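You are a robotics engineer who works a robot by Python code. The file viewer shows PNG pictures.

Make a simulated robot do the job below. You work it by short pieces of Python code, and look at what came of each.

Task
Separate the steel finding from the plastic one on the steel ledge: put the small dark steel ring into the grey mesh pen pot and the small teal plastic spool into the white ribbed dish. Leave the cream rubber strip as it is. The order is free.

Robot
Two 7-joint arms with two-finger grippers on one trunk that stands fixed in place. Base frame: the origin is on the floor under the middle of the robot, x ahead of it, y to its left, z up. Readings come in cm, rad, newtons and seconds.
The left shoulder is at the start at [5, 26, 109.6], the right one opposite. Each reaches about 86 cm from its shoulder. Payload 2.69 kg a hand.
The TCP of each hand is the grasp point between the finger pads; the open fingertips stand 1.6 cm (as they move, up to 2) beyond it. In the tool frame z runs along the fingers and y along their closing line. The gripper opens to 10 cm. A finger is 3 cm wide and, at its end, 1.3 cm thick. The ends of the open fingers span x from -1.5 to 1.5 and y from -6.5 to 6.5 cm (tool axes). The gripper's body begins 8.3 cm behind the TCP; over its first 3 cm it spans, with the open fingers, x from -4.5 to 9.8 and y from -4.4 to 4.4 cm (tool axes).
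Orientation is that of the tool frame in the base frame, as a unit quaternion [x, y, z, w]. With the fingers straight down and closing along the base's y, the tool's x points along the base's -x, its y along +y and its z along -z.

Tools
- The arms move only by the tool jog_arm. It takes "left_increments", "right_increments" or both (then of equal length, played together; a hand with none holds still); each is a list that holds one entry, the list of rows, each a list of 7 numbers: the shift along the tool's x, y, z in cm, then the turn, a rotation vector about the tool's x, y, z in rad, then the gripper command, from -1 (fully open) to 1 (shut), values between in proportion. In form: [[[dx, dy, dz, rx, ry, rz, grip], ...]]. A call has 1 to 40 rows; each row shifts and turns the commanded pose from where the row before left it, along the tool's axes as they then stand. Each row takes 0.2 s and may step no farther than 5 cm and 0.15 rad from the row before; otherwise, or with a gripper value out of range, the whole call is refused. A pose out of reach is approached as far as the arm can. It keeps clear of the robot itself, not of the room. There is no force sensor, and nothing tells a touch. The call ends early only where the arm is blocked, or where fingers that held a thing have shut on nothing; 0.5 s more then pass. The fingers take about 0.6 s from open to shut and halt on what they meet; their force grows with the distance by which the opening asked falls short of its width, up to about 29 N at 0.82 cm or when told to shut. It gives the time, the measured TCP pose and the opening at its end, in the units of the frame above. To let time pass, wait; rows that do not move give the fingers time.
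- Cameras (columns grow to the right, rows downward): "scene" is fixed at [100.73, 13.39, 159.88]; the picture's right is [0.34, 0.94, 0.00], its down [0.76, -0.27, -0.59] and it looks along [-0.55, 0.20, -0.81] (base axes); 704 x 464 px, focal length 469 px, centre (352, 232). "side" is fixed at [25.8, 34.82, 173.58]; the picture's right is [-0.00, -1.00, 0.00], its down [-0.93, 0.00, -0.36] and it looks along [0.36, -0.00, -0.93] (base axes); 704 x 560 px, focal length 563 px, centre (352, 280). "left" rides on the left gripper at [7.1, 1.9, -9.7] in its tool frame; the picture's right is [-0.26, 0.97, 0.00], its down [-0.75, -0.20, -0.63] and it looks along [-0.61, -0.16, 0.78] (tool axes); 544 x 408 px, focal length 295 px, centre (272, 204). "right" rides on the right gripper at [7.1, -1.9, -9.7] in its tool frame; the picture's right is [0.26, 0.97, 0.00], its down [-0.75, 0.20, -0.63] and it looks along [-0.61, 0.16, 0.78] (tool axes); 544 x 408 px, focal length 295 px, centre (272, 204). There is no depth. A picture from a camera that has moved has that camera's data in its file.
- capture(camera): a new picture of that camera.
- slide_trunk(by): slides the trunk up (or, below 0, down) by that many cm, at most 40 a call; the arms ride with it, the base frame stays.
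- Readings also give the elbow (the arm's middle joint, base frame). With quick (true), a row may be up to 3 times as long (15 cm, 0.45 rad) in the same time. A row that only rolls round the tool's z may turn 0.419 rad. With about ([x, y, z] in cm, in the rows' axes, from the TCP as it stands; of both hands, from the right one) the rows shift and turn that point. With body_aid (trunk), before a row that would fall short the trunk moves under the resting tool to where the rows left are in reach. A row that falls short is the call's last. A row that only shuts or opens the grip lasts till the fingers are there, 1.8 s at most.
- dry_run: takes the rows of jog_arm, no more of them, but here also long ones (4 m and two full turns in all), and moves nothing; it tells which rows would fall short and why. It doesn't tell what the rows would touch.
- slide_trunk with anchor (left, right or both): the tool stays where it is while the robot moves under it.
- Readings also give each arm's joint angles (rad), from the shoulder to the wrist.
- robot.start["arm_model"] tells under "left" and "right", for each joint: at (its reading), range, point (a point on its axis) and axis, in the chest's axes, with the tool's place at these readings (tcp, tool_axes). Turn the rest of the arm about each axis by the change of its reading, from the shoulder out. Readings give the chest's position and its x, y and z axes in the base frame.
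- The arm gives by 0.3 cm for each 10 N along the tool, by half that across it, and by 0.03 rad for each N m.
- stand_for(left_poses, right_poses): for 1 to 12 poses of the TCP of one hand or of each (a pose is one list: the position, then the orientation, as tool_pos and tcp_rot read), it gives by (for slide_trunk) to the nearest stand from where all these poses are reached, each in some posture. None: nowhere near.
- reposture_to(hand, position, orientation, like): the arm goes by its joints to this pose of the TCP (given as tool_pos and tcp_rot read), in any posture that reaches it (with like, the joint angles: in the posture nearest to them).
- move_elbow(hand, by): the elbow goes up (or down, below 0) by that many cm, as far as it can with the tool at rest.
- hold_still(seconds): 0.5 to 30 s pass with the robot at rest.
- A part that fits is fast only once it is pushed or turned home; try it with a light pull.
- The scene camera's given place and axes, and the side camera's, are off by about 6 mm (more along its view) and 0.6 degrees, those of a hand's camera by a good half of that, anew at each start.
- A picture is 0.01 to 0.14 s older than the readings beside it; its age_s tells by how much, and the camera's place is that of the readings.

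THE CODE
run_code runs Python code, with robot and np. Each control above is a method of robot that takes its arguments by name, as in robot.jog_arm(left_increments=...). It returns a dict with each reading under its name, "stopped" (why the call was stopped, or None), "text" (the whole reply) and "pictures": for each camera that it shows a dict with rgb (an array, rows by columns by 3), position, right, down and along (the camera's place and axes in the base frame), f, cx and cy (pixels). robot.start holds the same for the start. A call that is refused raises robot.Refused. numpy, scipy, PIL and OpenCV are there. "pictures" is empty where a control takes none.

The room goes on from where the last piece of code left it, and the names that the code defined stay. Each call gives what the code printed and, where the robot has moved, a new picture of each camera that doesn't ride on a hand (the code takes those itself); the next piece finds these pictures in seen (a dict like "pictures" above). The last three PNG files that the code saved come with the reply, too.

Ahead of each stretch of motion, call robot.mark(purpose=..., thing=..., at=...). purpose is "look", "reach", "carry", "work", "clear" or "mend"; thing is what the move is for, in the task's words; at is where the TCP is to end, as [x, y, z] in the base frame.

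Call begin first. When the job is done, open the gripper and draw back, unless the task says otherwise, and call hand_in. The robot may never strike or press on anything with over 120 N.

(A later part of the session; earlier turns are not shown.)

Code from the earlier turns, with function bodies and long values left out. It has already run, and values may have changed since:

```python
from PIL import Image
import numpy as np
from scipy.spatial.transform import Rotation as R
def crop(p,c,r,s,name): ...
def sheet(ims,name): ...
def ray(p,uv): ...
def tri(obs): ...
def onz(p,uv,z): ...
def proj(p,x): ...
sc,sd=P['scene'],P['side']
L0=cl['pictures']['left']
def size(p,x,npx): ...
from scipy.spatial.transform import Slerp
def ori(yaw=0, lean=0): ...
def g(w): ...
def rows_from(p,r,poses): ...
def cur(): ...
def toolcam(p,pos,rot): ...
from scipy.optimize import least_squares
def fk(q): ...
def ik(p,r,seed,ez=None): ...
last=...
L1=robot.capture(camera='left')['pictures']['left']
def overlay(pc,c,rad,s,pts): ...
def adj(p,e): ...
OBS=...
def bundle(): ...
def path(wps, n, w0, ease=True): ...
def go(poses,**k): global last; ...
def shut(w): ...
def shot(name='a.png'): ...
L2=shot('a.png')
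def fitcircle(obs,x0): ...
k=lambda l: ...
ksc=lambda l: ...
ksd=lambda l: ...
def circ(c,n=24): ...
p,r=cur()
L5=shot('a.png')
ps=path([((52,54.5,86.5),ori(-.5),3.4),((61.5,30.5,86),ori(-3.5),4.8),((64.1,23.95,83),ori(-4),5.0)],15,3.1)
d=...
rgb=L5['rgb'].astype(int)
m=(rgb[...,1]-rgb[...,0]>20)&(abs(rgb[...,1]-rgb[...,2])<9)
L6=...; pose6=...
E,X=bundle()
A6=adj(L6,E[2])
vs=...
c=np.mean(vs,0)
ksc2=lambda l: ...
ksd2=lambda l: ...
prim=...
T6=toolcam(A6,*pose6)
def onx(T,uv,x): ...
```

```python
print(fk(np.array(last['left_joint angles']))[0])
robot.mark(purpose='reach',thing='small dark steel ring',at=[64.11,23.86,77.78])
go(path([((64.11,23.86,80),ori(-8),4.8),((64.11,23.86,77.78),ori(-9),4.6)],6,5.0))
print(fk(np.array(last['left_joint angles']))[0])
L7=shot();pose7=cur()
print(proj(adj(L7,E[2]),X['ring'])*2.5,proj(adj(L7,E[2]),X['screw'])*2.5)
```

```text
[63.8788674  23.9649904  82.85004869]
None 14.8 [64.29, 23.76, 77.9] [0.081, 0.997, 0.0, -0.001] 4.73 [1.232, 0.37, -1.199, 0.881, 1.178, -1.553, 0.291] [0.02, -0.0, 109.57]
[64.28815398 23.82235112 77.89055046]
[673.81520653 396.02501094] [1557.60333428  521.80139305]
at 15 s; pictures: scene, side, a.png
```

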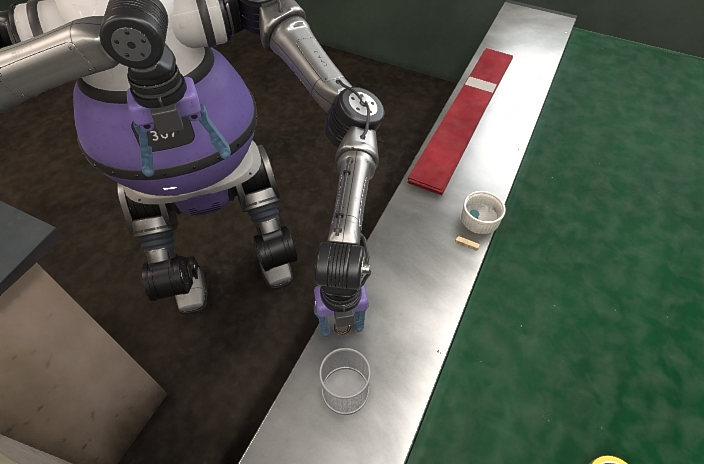

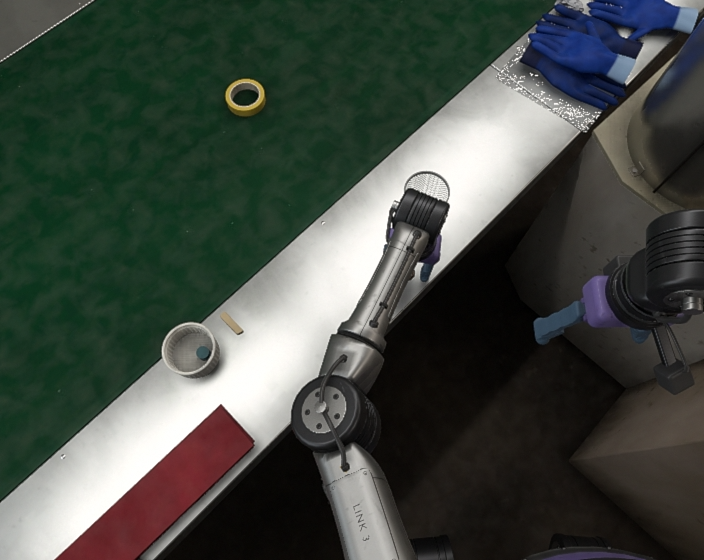

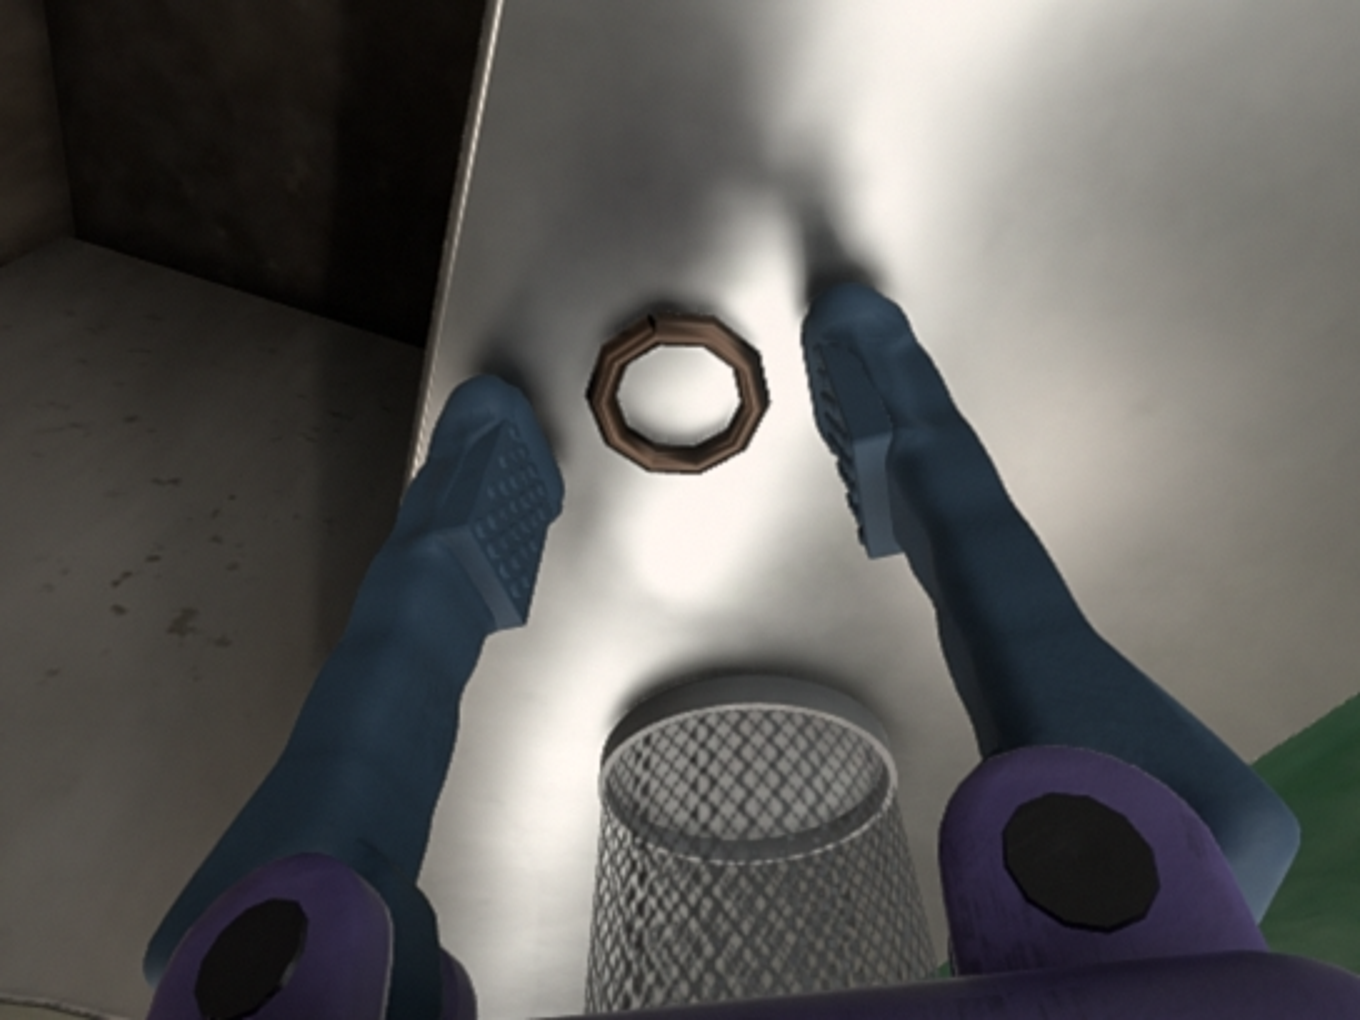

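```python
p,r=cur()
go([(p+[-0.08,0.03,-0.08],r,g(3.6)),(p+[-0.08,0.03,-0.08],r,g(2.2))])
L8=shot();pose8=cur()
```

```text
None 15.9 [64.31, 23.94, 78.24] [0.081, 0.997, -0.003, 0.002] 2.7 [1.23, 0.379, -1.194, 0.89, 1.18, -1.55, 0.291] [0.0, -0.0, 109.56]
at 16 s; pictures: scene, side, a.png
```

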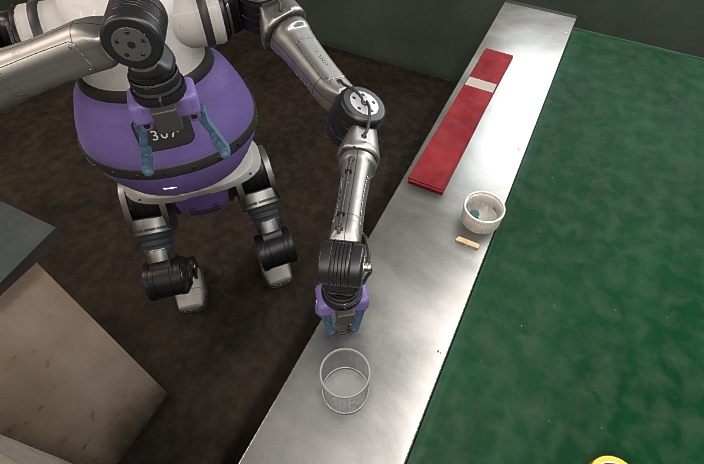

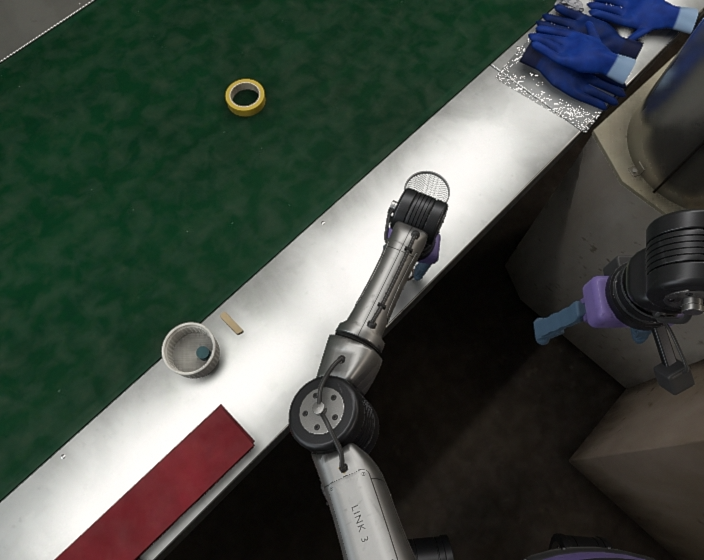

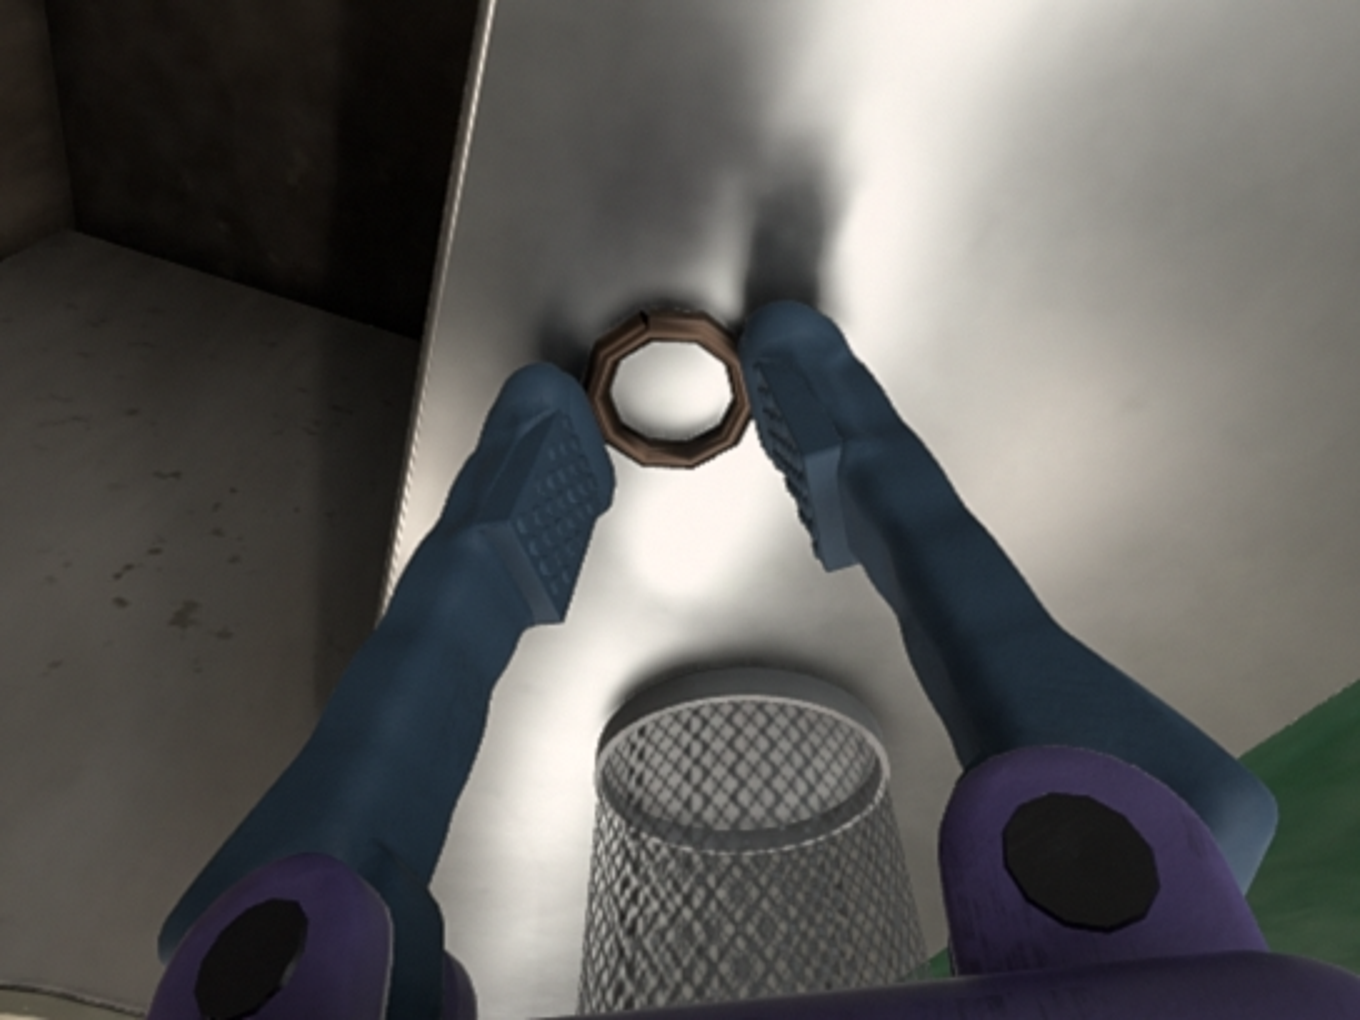

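```python
import cv2
print(fk(np.array([1.232, 0.37, -1.199, 0.881, 1.178, -1.553, 0.291]))[0],fk(np.array(last['left_joint angles']))[0])
a=cv2.cvtColor(L7['rgb'],cv2.COLOR_RGB2GRAY).astype(np.float32);b=cv2.cvtColor(L8['rgb'],cv2.COLOR_RGB2GRAY).astype(np.float32)
for nm,(x0,y0,x1,y1) in {'pot':(236,262,362,400),'ring':(244,118,298,196),'far':(2,60,120,140)}.items():
    w=np.array([[1,0,x0-2.5],[0,1,y0-3]],np.float32)
    cc,w=cv2.findTransformECC(a[y0:y1,x0:x1],b,w,cv2.MOTION_AFFINE,(3,200,1e-6),None,3)
    c=np.array([(x1-x0)/2,(y1-y0)/2,1]);print(nm,round(cc,3),w[:,:2].round(4).tolist(),w@c-c[:2]-[x0,y0])
sheet([crop(L7,(270,160),90,4,None),crop(L8,(270,160),90,4,None)],'a.png')
crop(seen['scene'],(342,320),30,14,'b.png')
```

```text
[64.28815398 23.82235112 77.89055046] [64.30482573 24.02933772 77.99489675]
pot 0.988 [[0.98580002784729, -0.005100000184029341], [0.0044999998062849045, 0.9854000210762024]] [-2.81249264 -3.92833807]
ring 0.983 [[0.9785000085830688, 0.09059999883174896], [-0.06310000270605087, 0.989799976348877]] [-2.6930266  -1.99359652]
far 0.998 [[0.9968000054359436, 0.0019000000320374966], [0.00139999995008111, 1.0023000240325928]] [ 0.15253656 -2.78351792]
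at 16 s; pictures: a.png, b.png
```

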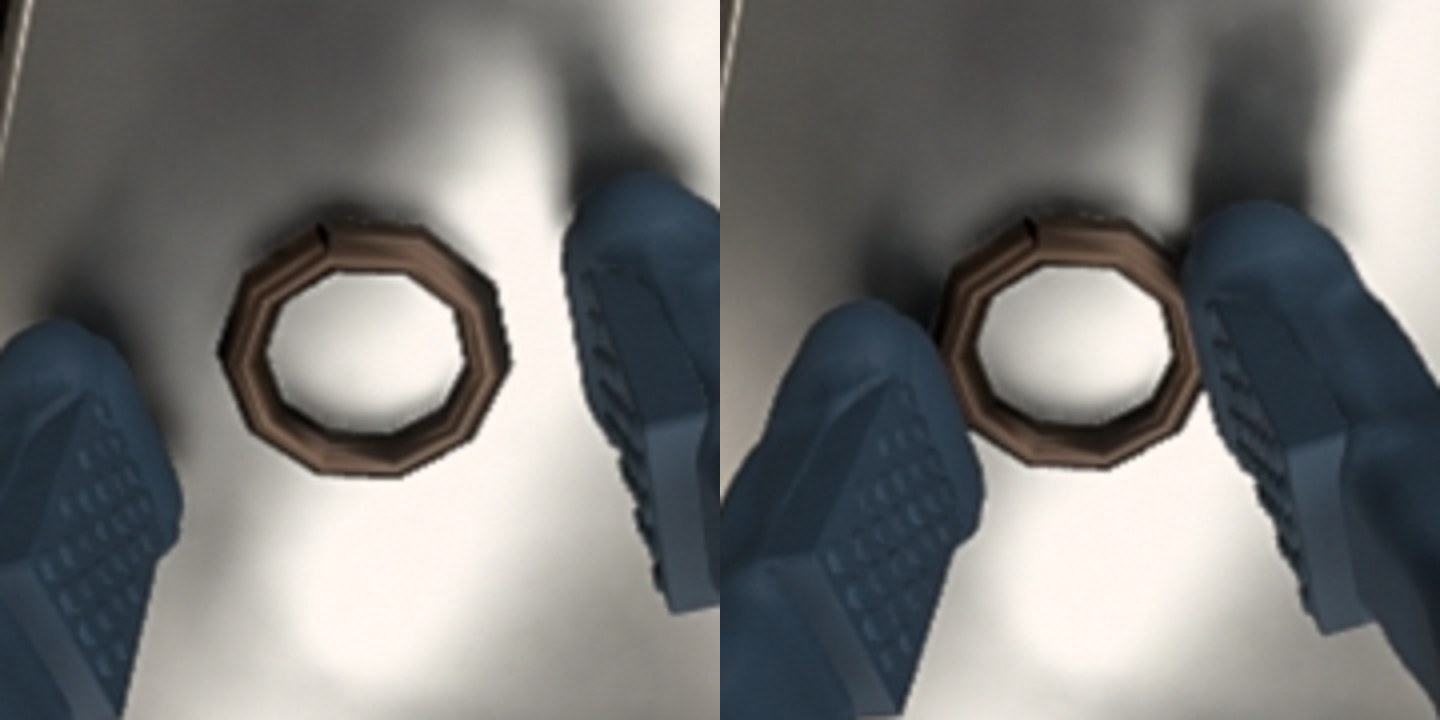

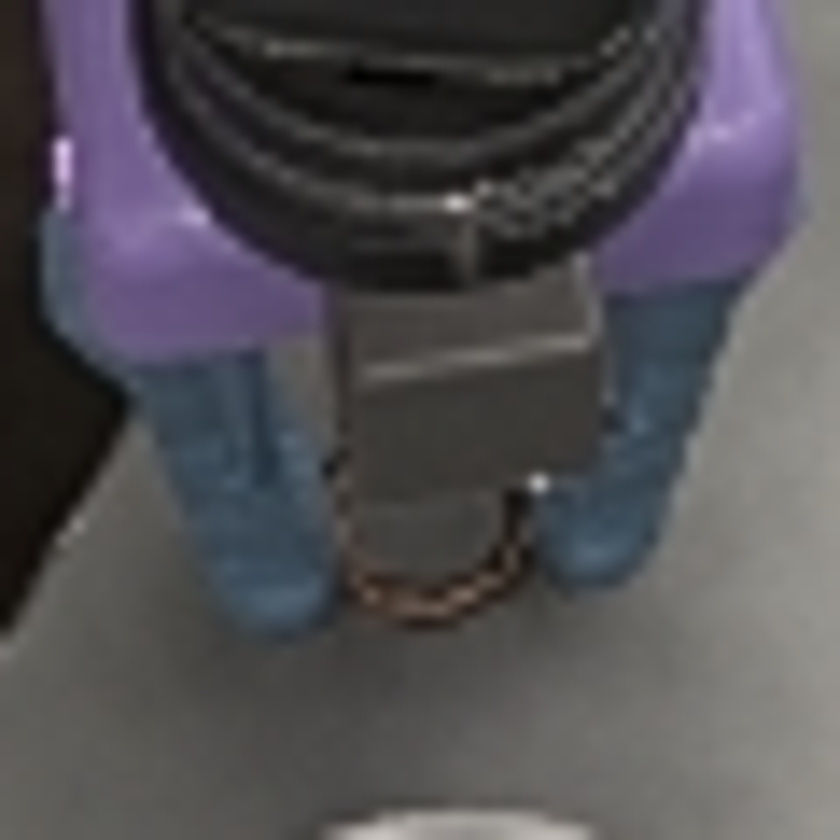

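```python
robot.mark(purpose='carry',thing='small dark steel ring into the grey mesh pen pot',at=[76.2,20.6,84.5])
p,r=cur()
go([(p+[0,0,z],r,g(2.2)) for z in (0.5,1.6,3.0)])
L9=robot.capture(camera='left')['pictures']['left']
sheet([crop(L8,(270,160),90,4,None),crop(L9,(270,160),90,4,None)],'a.png')
print(fk(np.array(last['left_joint angles']))[0])
p,r=cur()
for lean in (14,16,18,20):
    print(lean,robot.dry_run(left_increments=[rows_from(p,r,[((66,23.5,89),ori(-7,8),0),((74.8,20.7,89.5),ori(-4.5,lean),0),((76.2,20.6,84),ori(-4.5,lean),0)])])['text'])
```

```text
stopped in row 3 (left hand): the held thing left the tool; the commanded pose is now the measured one 16.8 [64.18, 23.65, 80.37] [0.081, 0.997, -0.003, -0.002] 2.19 [1.271, 0.393, -1.211, 0.923, 1.213, -1.592, 0.316] [0.07, -0.05, 109.67]
[64.13960596 23.87615726 80.40216605]
14 left hand would fall short: row 3 (row 3: joint 4 at its end (1 is at the shoulder); short by 4.8 cm and 0.0 rad; no clear posture reaches the last pose from here; it does with the tool turned by [-0.035, -0.524, 0.0] rad about the base axes; with body_aid the robot looks for a place from which the rows are in reach)
16 left hand would fall short: row 3 (row 3: the arm is stretched; short by 1.9 cm and 0.0 rad; no clear posture reaches the last pose from here; it does with the tool turned by [-0.035, -0.524, 0.0] rad about the base axes; with body_aid the robot looks for a place from which the rows are in reach)
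18 every row is in reach
20 every row is in reach
at 17 s; pictures: scene, side, a.png
```

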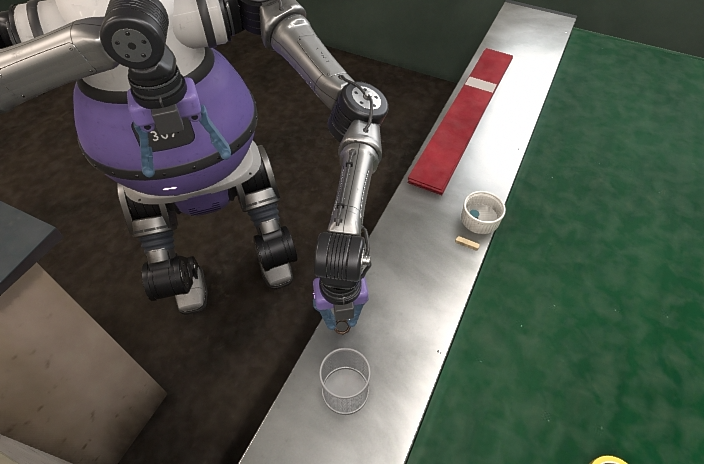

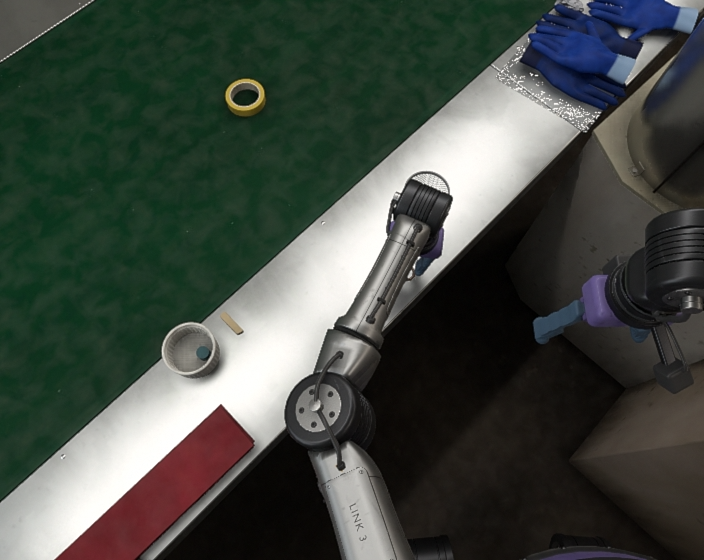

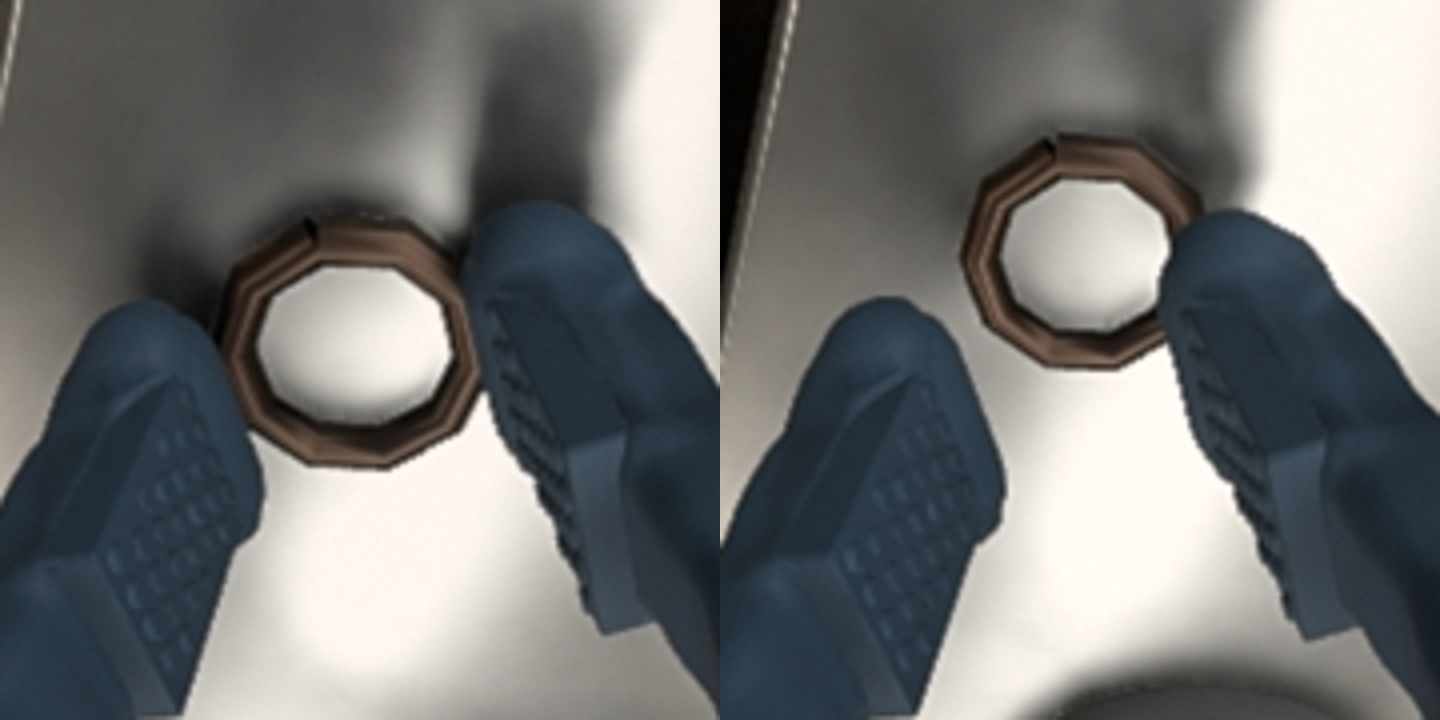

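```python
pose9=cur();A9=adj(L9,E[2])
c9=onz(A9,(180+(1089-720)/4,70+255/4),76.18);print('ring now',c9)
# tip silhouettes -> capsule fit in the tool frame
def sil(L,box):
    rgb=cv2.GaussianBlur(L['rgb'].astype(np.float32),(0,0),0.6)
    m=(((rgb[...,2]-rgb[...,0])/(rgb[...,2]+rgb[...,0]+10))>0.10).astype(np.uint8)
    cs,_=cv2.findContours(m,cv2.RETR_EXTERNAL,cv2.CHAIN_APPROX_NONE)
    q=np.concatenate([c[:,0] for c in cs if len(c)>200])+.5
    return q[(q[:,0]>box[0])&(q[:,0]<box[2])&(q[:,1]>box[1])&(q[:,1]<box[3])]
def segd(o,d,a,b):
    ts=np.linspace(0,1,41)[:,None];Pn=a+(b-a)*ts
    return np.linalg.norm(np.cross(Pn-o,d),axis=1).min()
for nm,L,w,bx in [('L1',L1,10,[(112,160,180,200),(385,95,440,125)]),('L6',L6,5.09,[(165,145,226,178),(320,105,372,135)]),('L7',L7,4.73,[(168,145,228,178),(318,105,368,135)]),('L9',L9,2.19,[(195,138,252,168),(285,115,340,145)])]:
    sl=[sil(L,b) for b in bx]
    def f(x):
        y,z,r,y0=x;h=1.5-r
        return [segd(*ray(T6,uv),np.array([-h,y0+s*y,z]),np.array([h,y0+s*y,z]))-r for s,q in zip((-1,1),sl) for uv in q]
    s=least_squares(f,[w/2+.75,1.2,.75,0],loss='soft_l1',f_scale=.03);print(nm,w,s.x.round(2),'gap',round(2*(s.x[0]-s.x[2]),2),np.std(s.fun).round(3))
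from PIL import ImageOps
def enh(im):return Image.fromarray(np.clip(np.asarray(im).astype(float)*2.2-30,0,255).astype(np.uint8))
sheet([enh(crop(L0,(415,140),45,8,None)),enh(crop(L0,(145,210),45,8,None))],'a.png')
sheet([enh(crop(L6,(350,150),45,8,None)),enh(crop(L6,(195,190),45,8,None))],'b.png')
```

```text
ring now [64.07865376 23.99251688 76.18      ]
L1 10 [ 5.92  1.15  0.81 -0.1 ] gap 10.22 0.038
L6 5.09 [ 3.45  1.52  0.81 -0.07] gap 5.28 0.051
L7 4.73 [ 3.29  1.66  0.8  -0.06] gap 4.98 0.056
L9 2.19 [ 1.97  1.48  0.79 -0.07] gap 2.35 0.048
at 17 s; pictures: a.png, b.png
```

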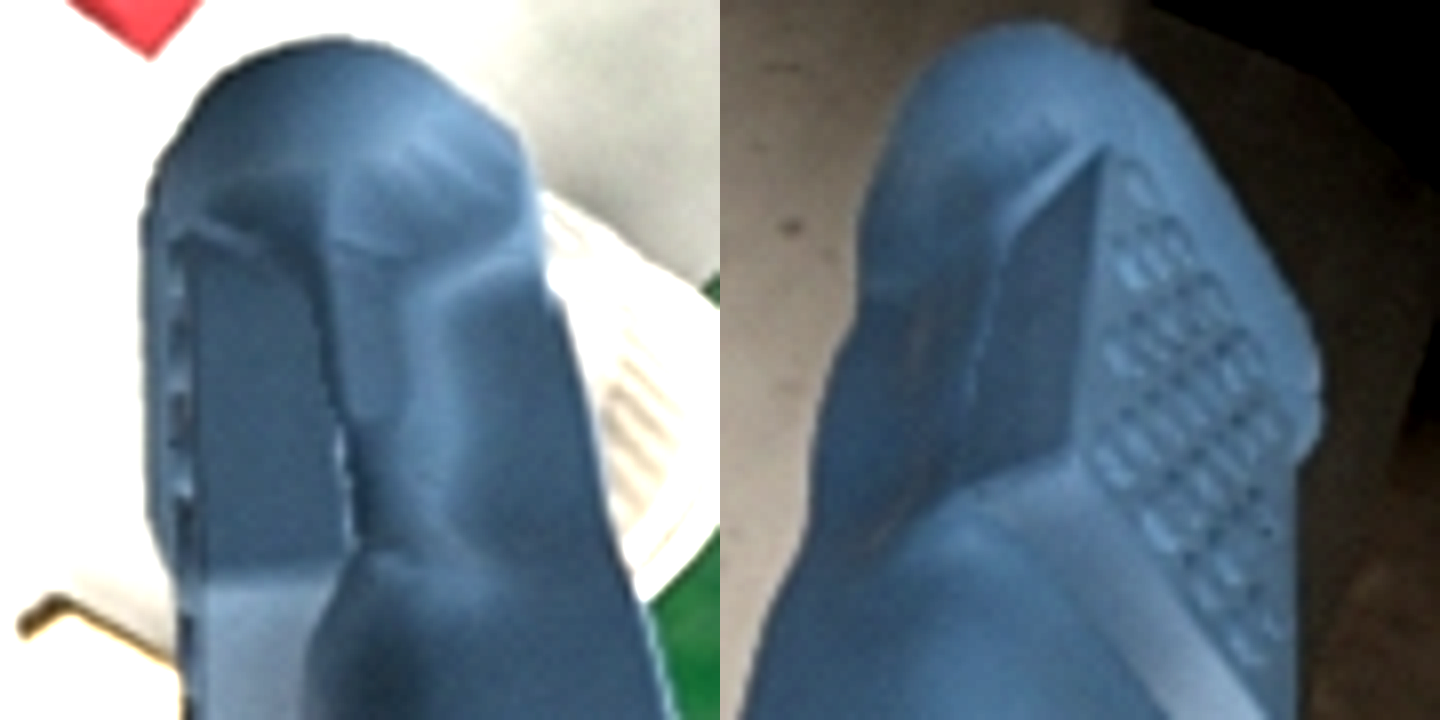

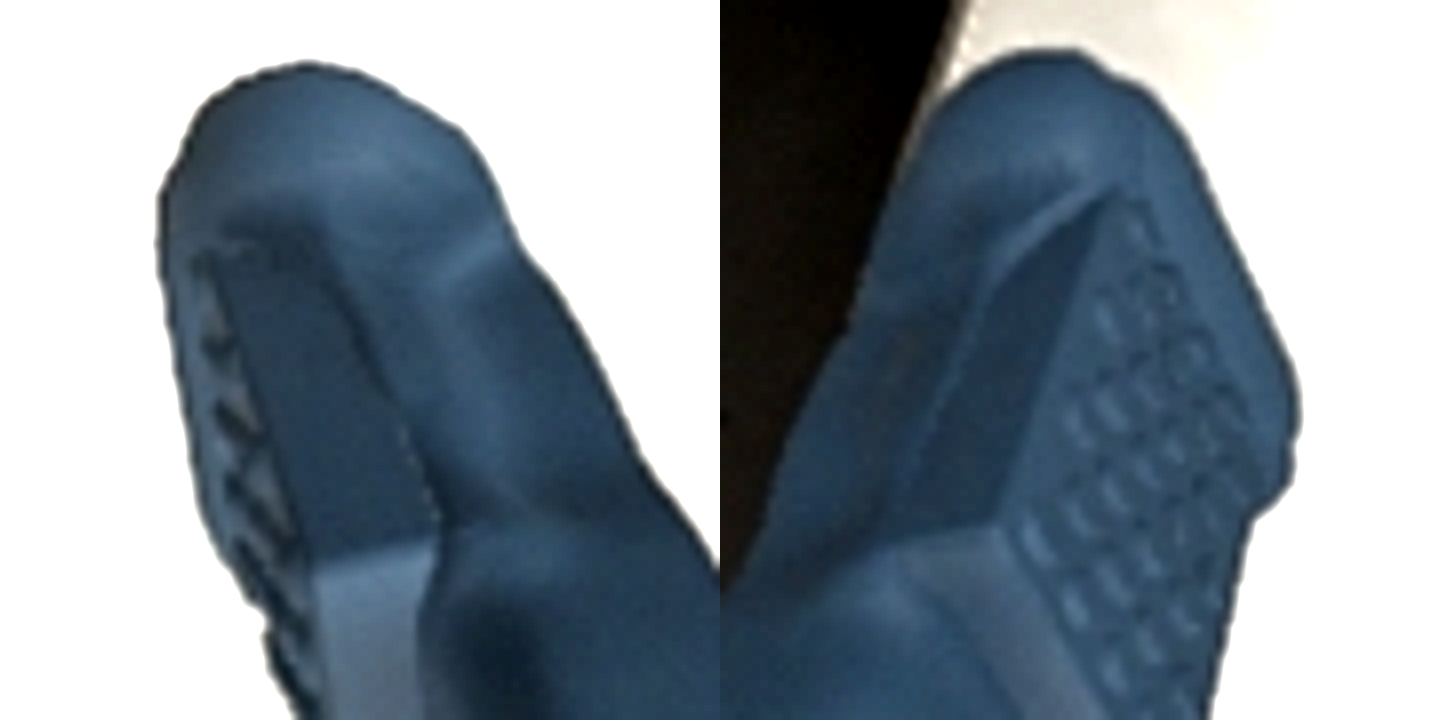

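```python
robot.mark(purpose='mend',thing='small dark steel ring',at=[64.1,23.95,77.5])
last['left_tool_pos']=[64.16,23.76,80.39]
p,r=cur();r2=ori(-10)
sl=Slerp([0,1],R.concatenate([r,r2]))
cmd=np.array([64.1,23.98,77.45])
go([(p+(cmd-p)*u,sl(u),g(4.1)) for u in (0.1,0.4,0.72,0.92,1)])
print(fk(np.array(last['left_joint angles']))[0])
L10=robot.capture(camera='left')['pictures']['left'];pose10=cur()
sheet([crop(L7,(270,160),90,4,None),crop(L10,(270,160),90,4,None)],'a.png')
def reg(La,Lb):
    a=cv2.cvtColor(La['rgb'],cv2.COLOR_RGB2GRAY).astype(np.float32);b=cv2.cvtColor(Lb['rgb'],cv2.COLOR_RGB2GRAY).astype(np.float32)
    for nm,(x0,y0,x1,y1) in {'pot':(236,262,362,395),'far':(8,60,120,140)}.items():
        t=a[y0:y1,x0:x1];loc=cv2.minMaxLoc(cv2.matchTemplate(b,t,cv2.TM_CCOEFF_NORMED))[3]
        w=np.array([[1,0,loc[0]],[0,1,loc[1]]],np.float32)
        cc,w=cv2.findTransformECC(t,b,w,cv2.MOTION_AFFINE,(3,200,1e-6),None,3)
        c=np.array([(x1-x0)/2,(y1-y0)/2,1]);print(nm,round(cc,3),w[:,:2].round(4).tolist(),w@c-c[:2]-[x0,y0])
reg(L7,L10)
```

```text
None 17.9 [64.21, 24.05, 78.04] [0.084, 0.996, 0.001, 0.001] 4.02 [1.236, 0.38, -1.216, 0.894, 1.189, -1.545, 0.291] [0.04, 0.07, 109.62]
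[64.2175781  23.96714562 77.87566987]
pot 0.995 [[0.9950000047683716, 0.007400000002235174], [-0.009499999694526196, 0.9966999888420105]] [-0.67772941  0.61333199]
far 0.998 [[0.9980000257492065, 0.013500000350177288], [-0.009700000286102295, 1.001099944114685]] [-0.98855931  1.99343188]
at 18 s; pictures: scene, side, a.png
```

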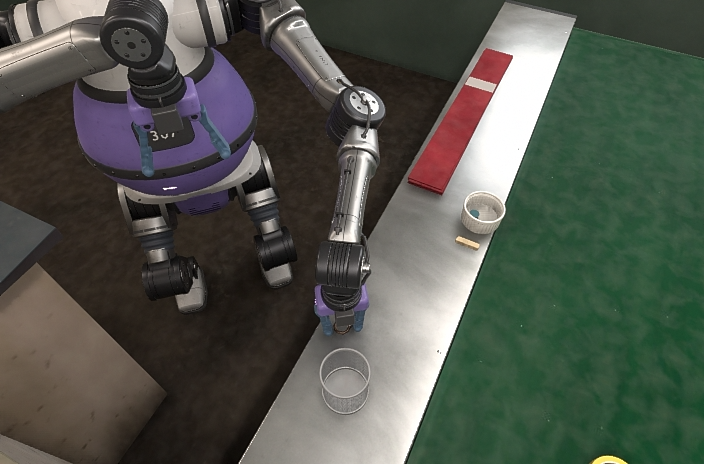

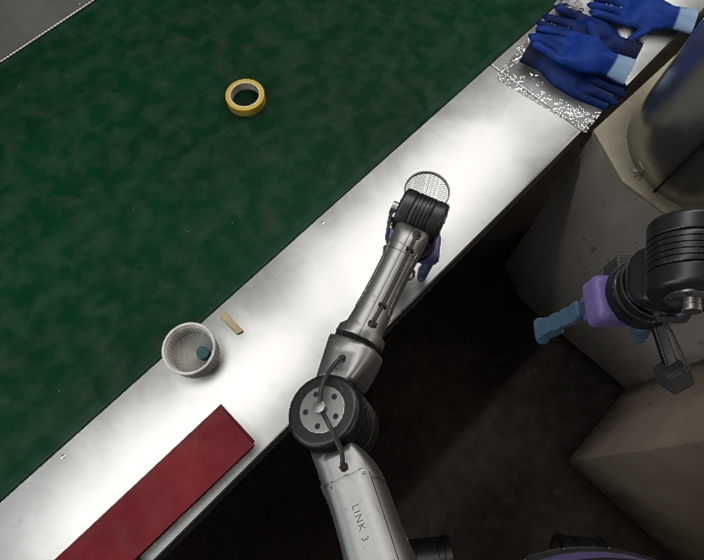

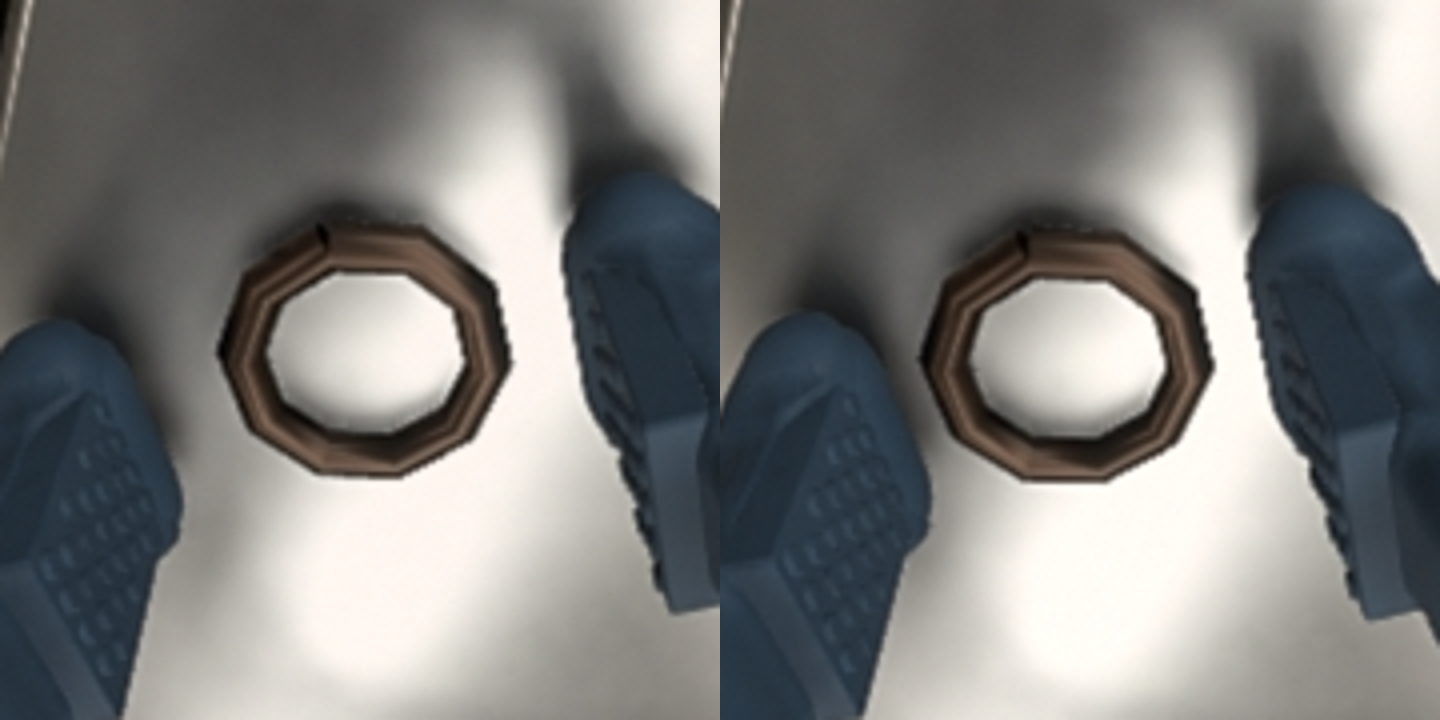

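```python
p,r=cur()
go([(p+[0,0,0.2],r,g(3.5)),(p+[0,0,0.2],r,g(3.1)),(p+[0,0,0.2],r,g(2.7))])
print(fk(np.array(last['left_joint angles']))[0])
L11=robot.capture(camera='left')['pictures']['left'];pose11=cur()
sheet([crop(L8,(270,160),60,6,None),crop(L11,(270,160),60,6,None)],'a.png')
reg(L10,L11)
```

```text
None 18.8 [64.26, 24.0, 78.08] [0.086, 0.996, -0.001, 0.001] 3.03 [1.234, 0.386, -1.215, 0.904, 1.189, -1.545, 0.297] [0.07, 0.09, 109.6]
[64.13188076 24.04141723 77.8956768 ]
pot 0.996 [[0.9976999759674072, 9.999999747378752e-05], [0.0007999999797903001, 0.9969000220298767]] [0.57813402 0.18174594]
far 0.999 [[0.9973999857902527, 0.0010999999940395355], [-0.0017999999690800905, 1.0009000301361084]] [ 0.55407337 -0.80034823]
at 19 s; pictures: scene, side, a.png
```

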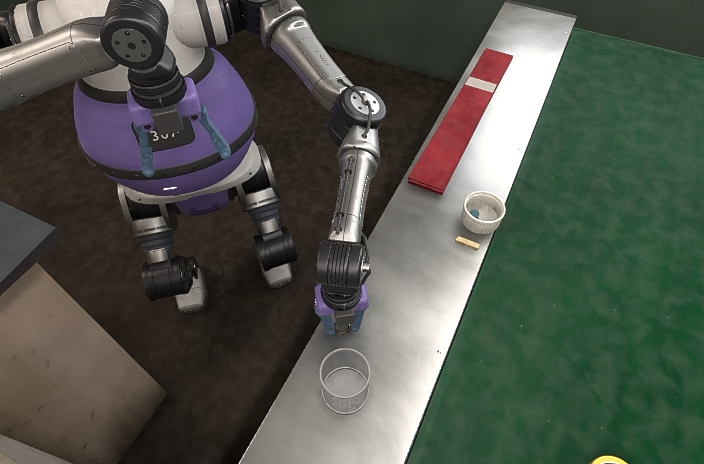

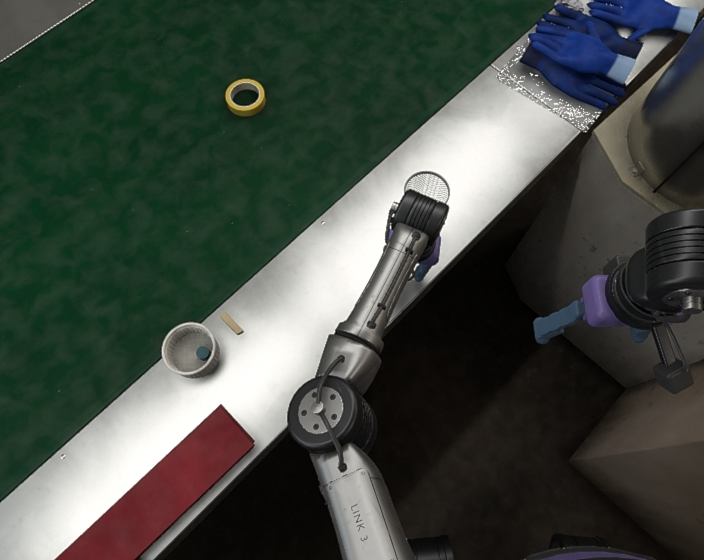

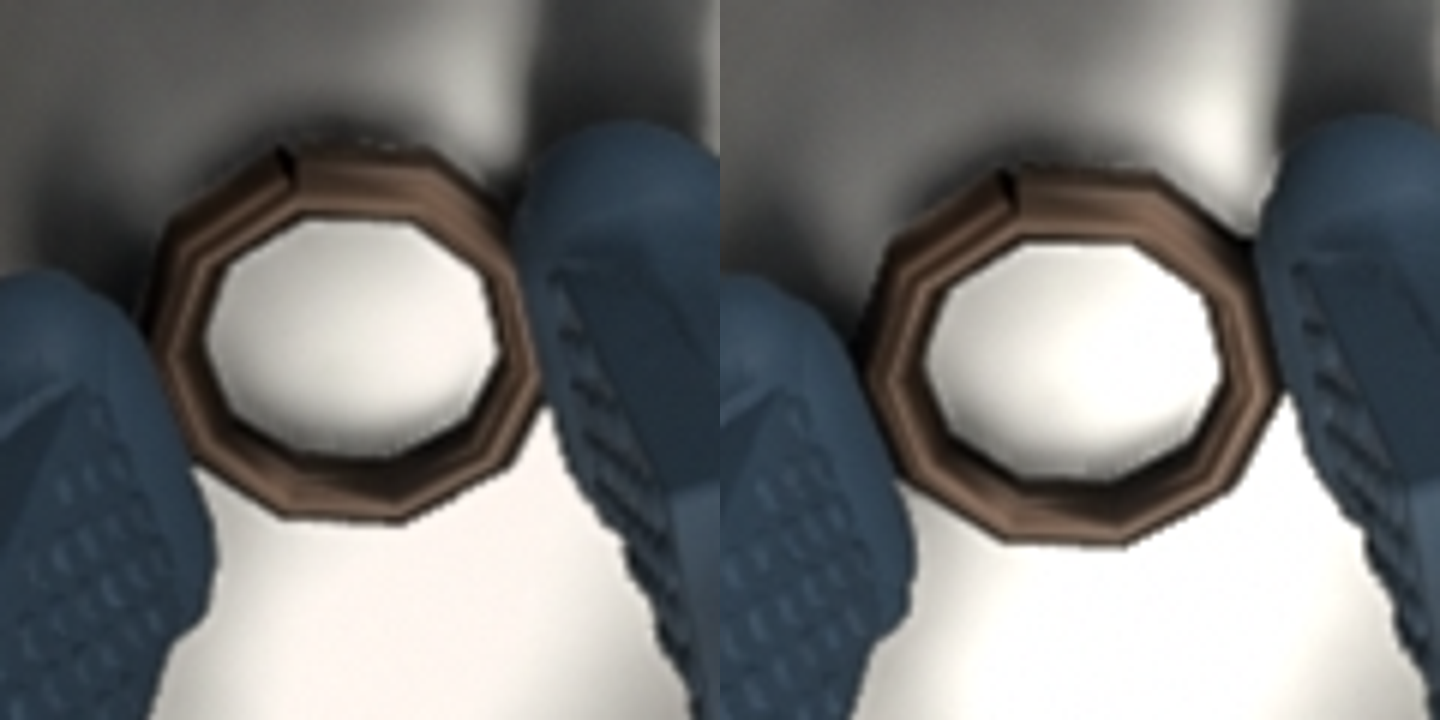

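```python
robot.mark(purpose='carry',thing='small dark steel ring into the grey mesh pen pot',at=[76.0,20.6,85])
p,r=cur()
go([(p+[0,0,z],r,g(2.7)) for z in (0.4,1.2,2.2)])
L12=robot.capture(camera='left')['pictures']['left'];pose12=cur()
sheet([crop(L11,(270,160),60,6,None),crop(L12,(270,160),60,6,None)],'a.png')
print(fk(np.array(last['left_joint angles']))[0])
```

```text
stopped in row 3 (left hand): the held thing left the tool; the commanded pose is now the measured one 19.7 [64.16, 23.81, 79.6] [0.086, 0.996, -0.001, 0.001] 2.57 [1.251, 0.398, -1.204, 0.934, 1.192, -1.576, 0.309] [0.08, 0.02, 109.7]
[64.07167532 24.03346979 79.51535842]
at 20 s; pictures: scene, side, a.png
```

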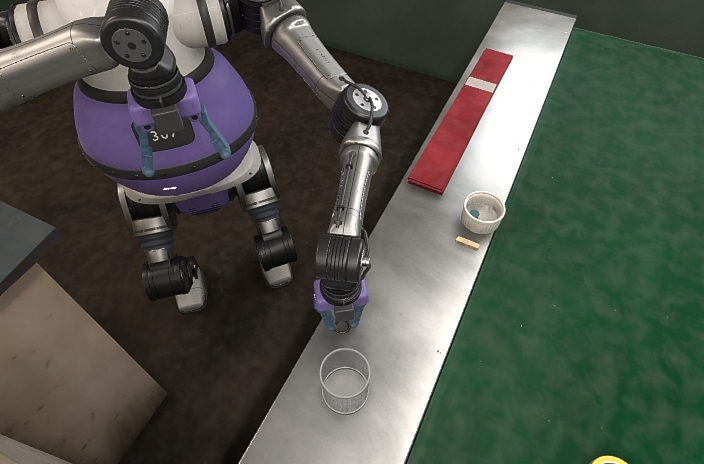

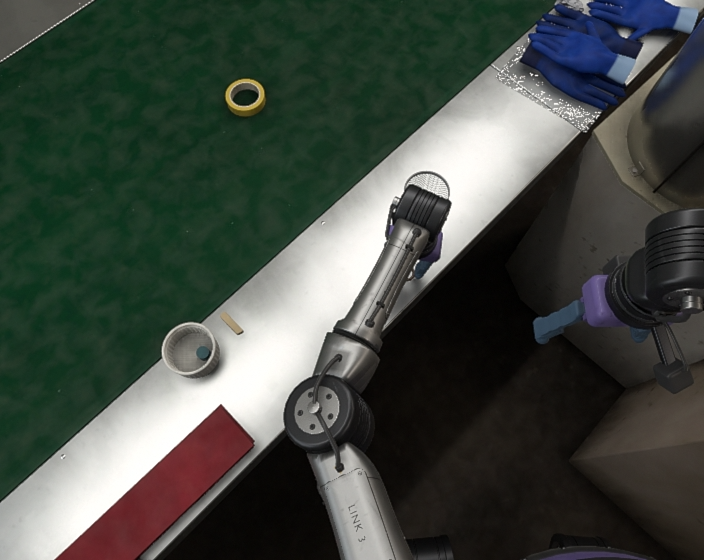

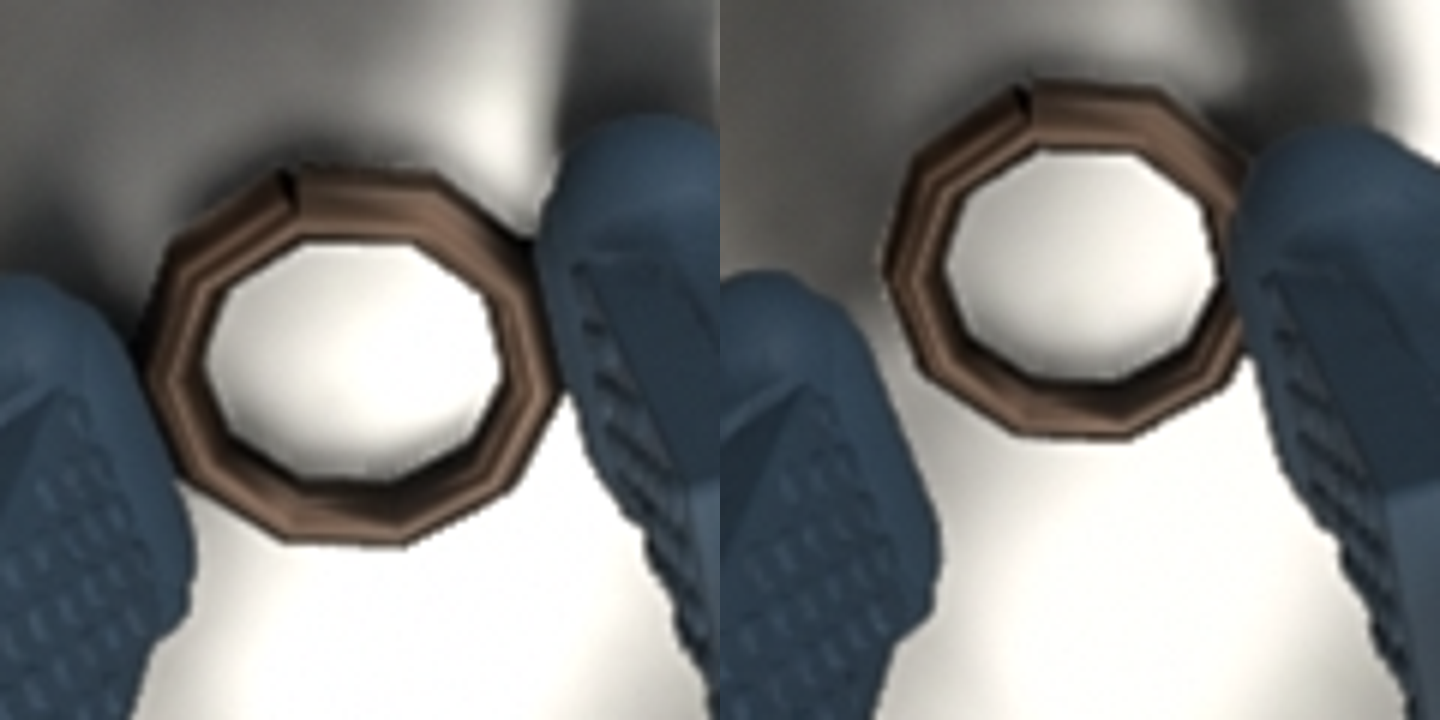

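```python
R1=robot.capture(camera='right')['pictures']['right']
def gam(im,gm=.5):return Image.fromarray((255*(np.asarray(im)/255.)**gm).astype(np.uint8))
gam(crop(R1,(330,185),90,6,None)).save('a.png')
sheet([gam(crop(L12,(200,110),90,4,None)),gam(crop(L0,(250,190),90,4,None))],'b.png')
sheet([gam(crop(sd,(415,285),45,8,None)),gam(crop(sc,(330,320),45,8,None))],'c.png')
def edge_px(L,rows,guess,w=9):
    gI=cv2.cvtColor(L['rgb'],cv2.COLOR_RGB2GRAY).astype(float);out=[]
    for v in rows:
        u0=int(guess(v));seg=gI[v,u0-w:u0+w];d=np.diff(seg);i=d.argmax()
        lo,hi=max(i-1,0),min(i+2,len(d));ww=np.clip(d[lo:hi],0,None)
        out.append((u0-w+1+(ww*np.arange(lo,hi)).sum()/ww.sum(),v+.5))
    return np.array(out)
ZL=75.93
for nm,L,c,rows,gu in [('L7',L7,2,range(5,180,2),lambda v:199.5-v*.178),('L10',L10,2,range(5,170,2),lambda v:198.5-v*.178),('L6',L6,2,range(5,150,2),lambda v:229-v*.33),('L1',L1,2,range(5,370,4),lambda v:158-v*.28),('L2',L2,2,range(5,370,4),lambda v:106-v*.178),('sc',sc,0,range(220,440,3),lambda v:388-(v-210)*.585)]:
    q=np.array([onz(adj(L,E[c]),uv,ZL) for uv in edge_px(L,rows,gu)])[:,:2]
    s=least_squares(lambda x:(q-[64.1,24])@[np.cos(x[0]),np.sin(x[0])]+x[1],[.7,4.5],loss='soft_l1',f_scale=.03)
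    print(nm,'normal deg',np.degrees(s.x[0]).round(2),'dist',s.x[1].round(2),np.median(abs(s.fun)).round(3),'cam s',((L['position'][:2]-[64.1,24])@[np.cos(s.x[0]),np.sin(s.x[0])]+s.x[1]).round(1))
c12=onz(adj(L12,E[2]),(210+(1081-720)/6,100+266/6),76.18);print(c12)
```

```text
L7 normal deg 44.84 dist 4.28 0.004 cam s 1.6
L10 normal deg 44.79 dist 4.22 0.004 cam s 1.7
L6 normal deg 44.74 dist 4.43 0.005 cam s 0.9
L1 normal deg 44.77 dist 4.54 0.011 cam s 4.4
L2 normal deg 44.9 dist 4.34 0.009 cam s 4.1
sc normal deg 44.97 dist 4.51 0.016 cam s 22.9
[64.03970003 23.89155551 76.18      ]
at 20 s; pictures: a.png, b.png, c.png
```

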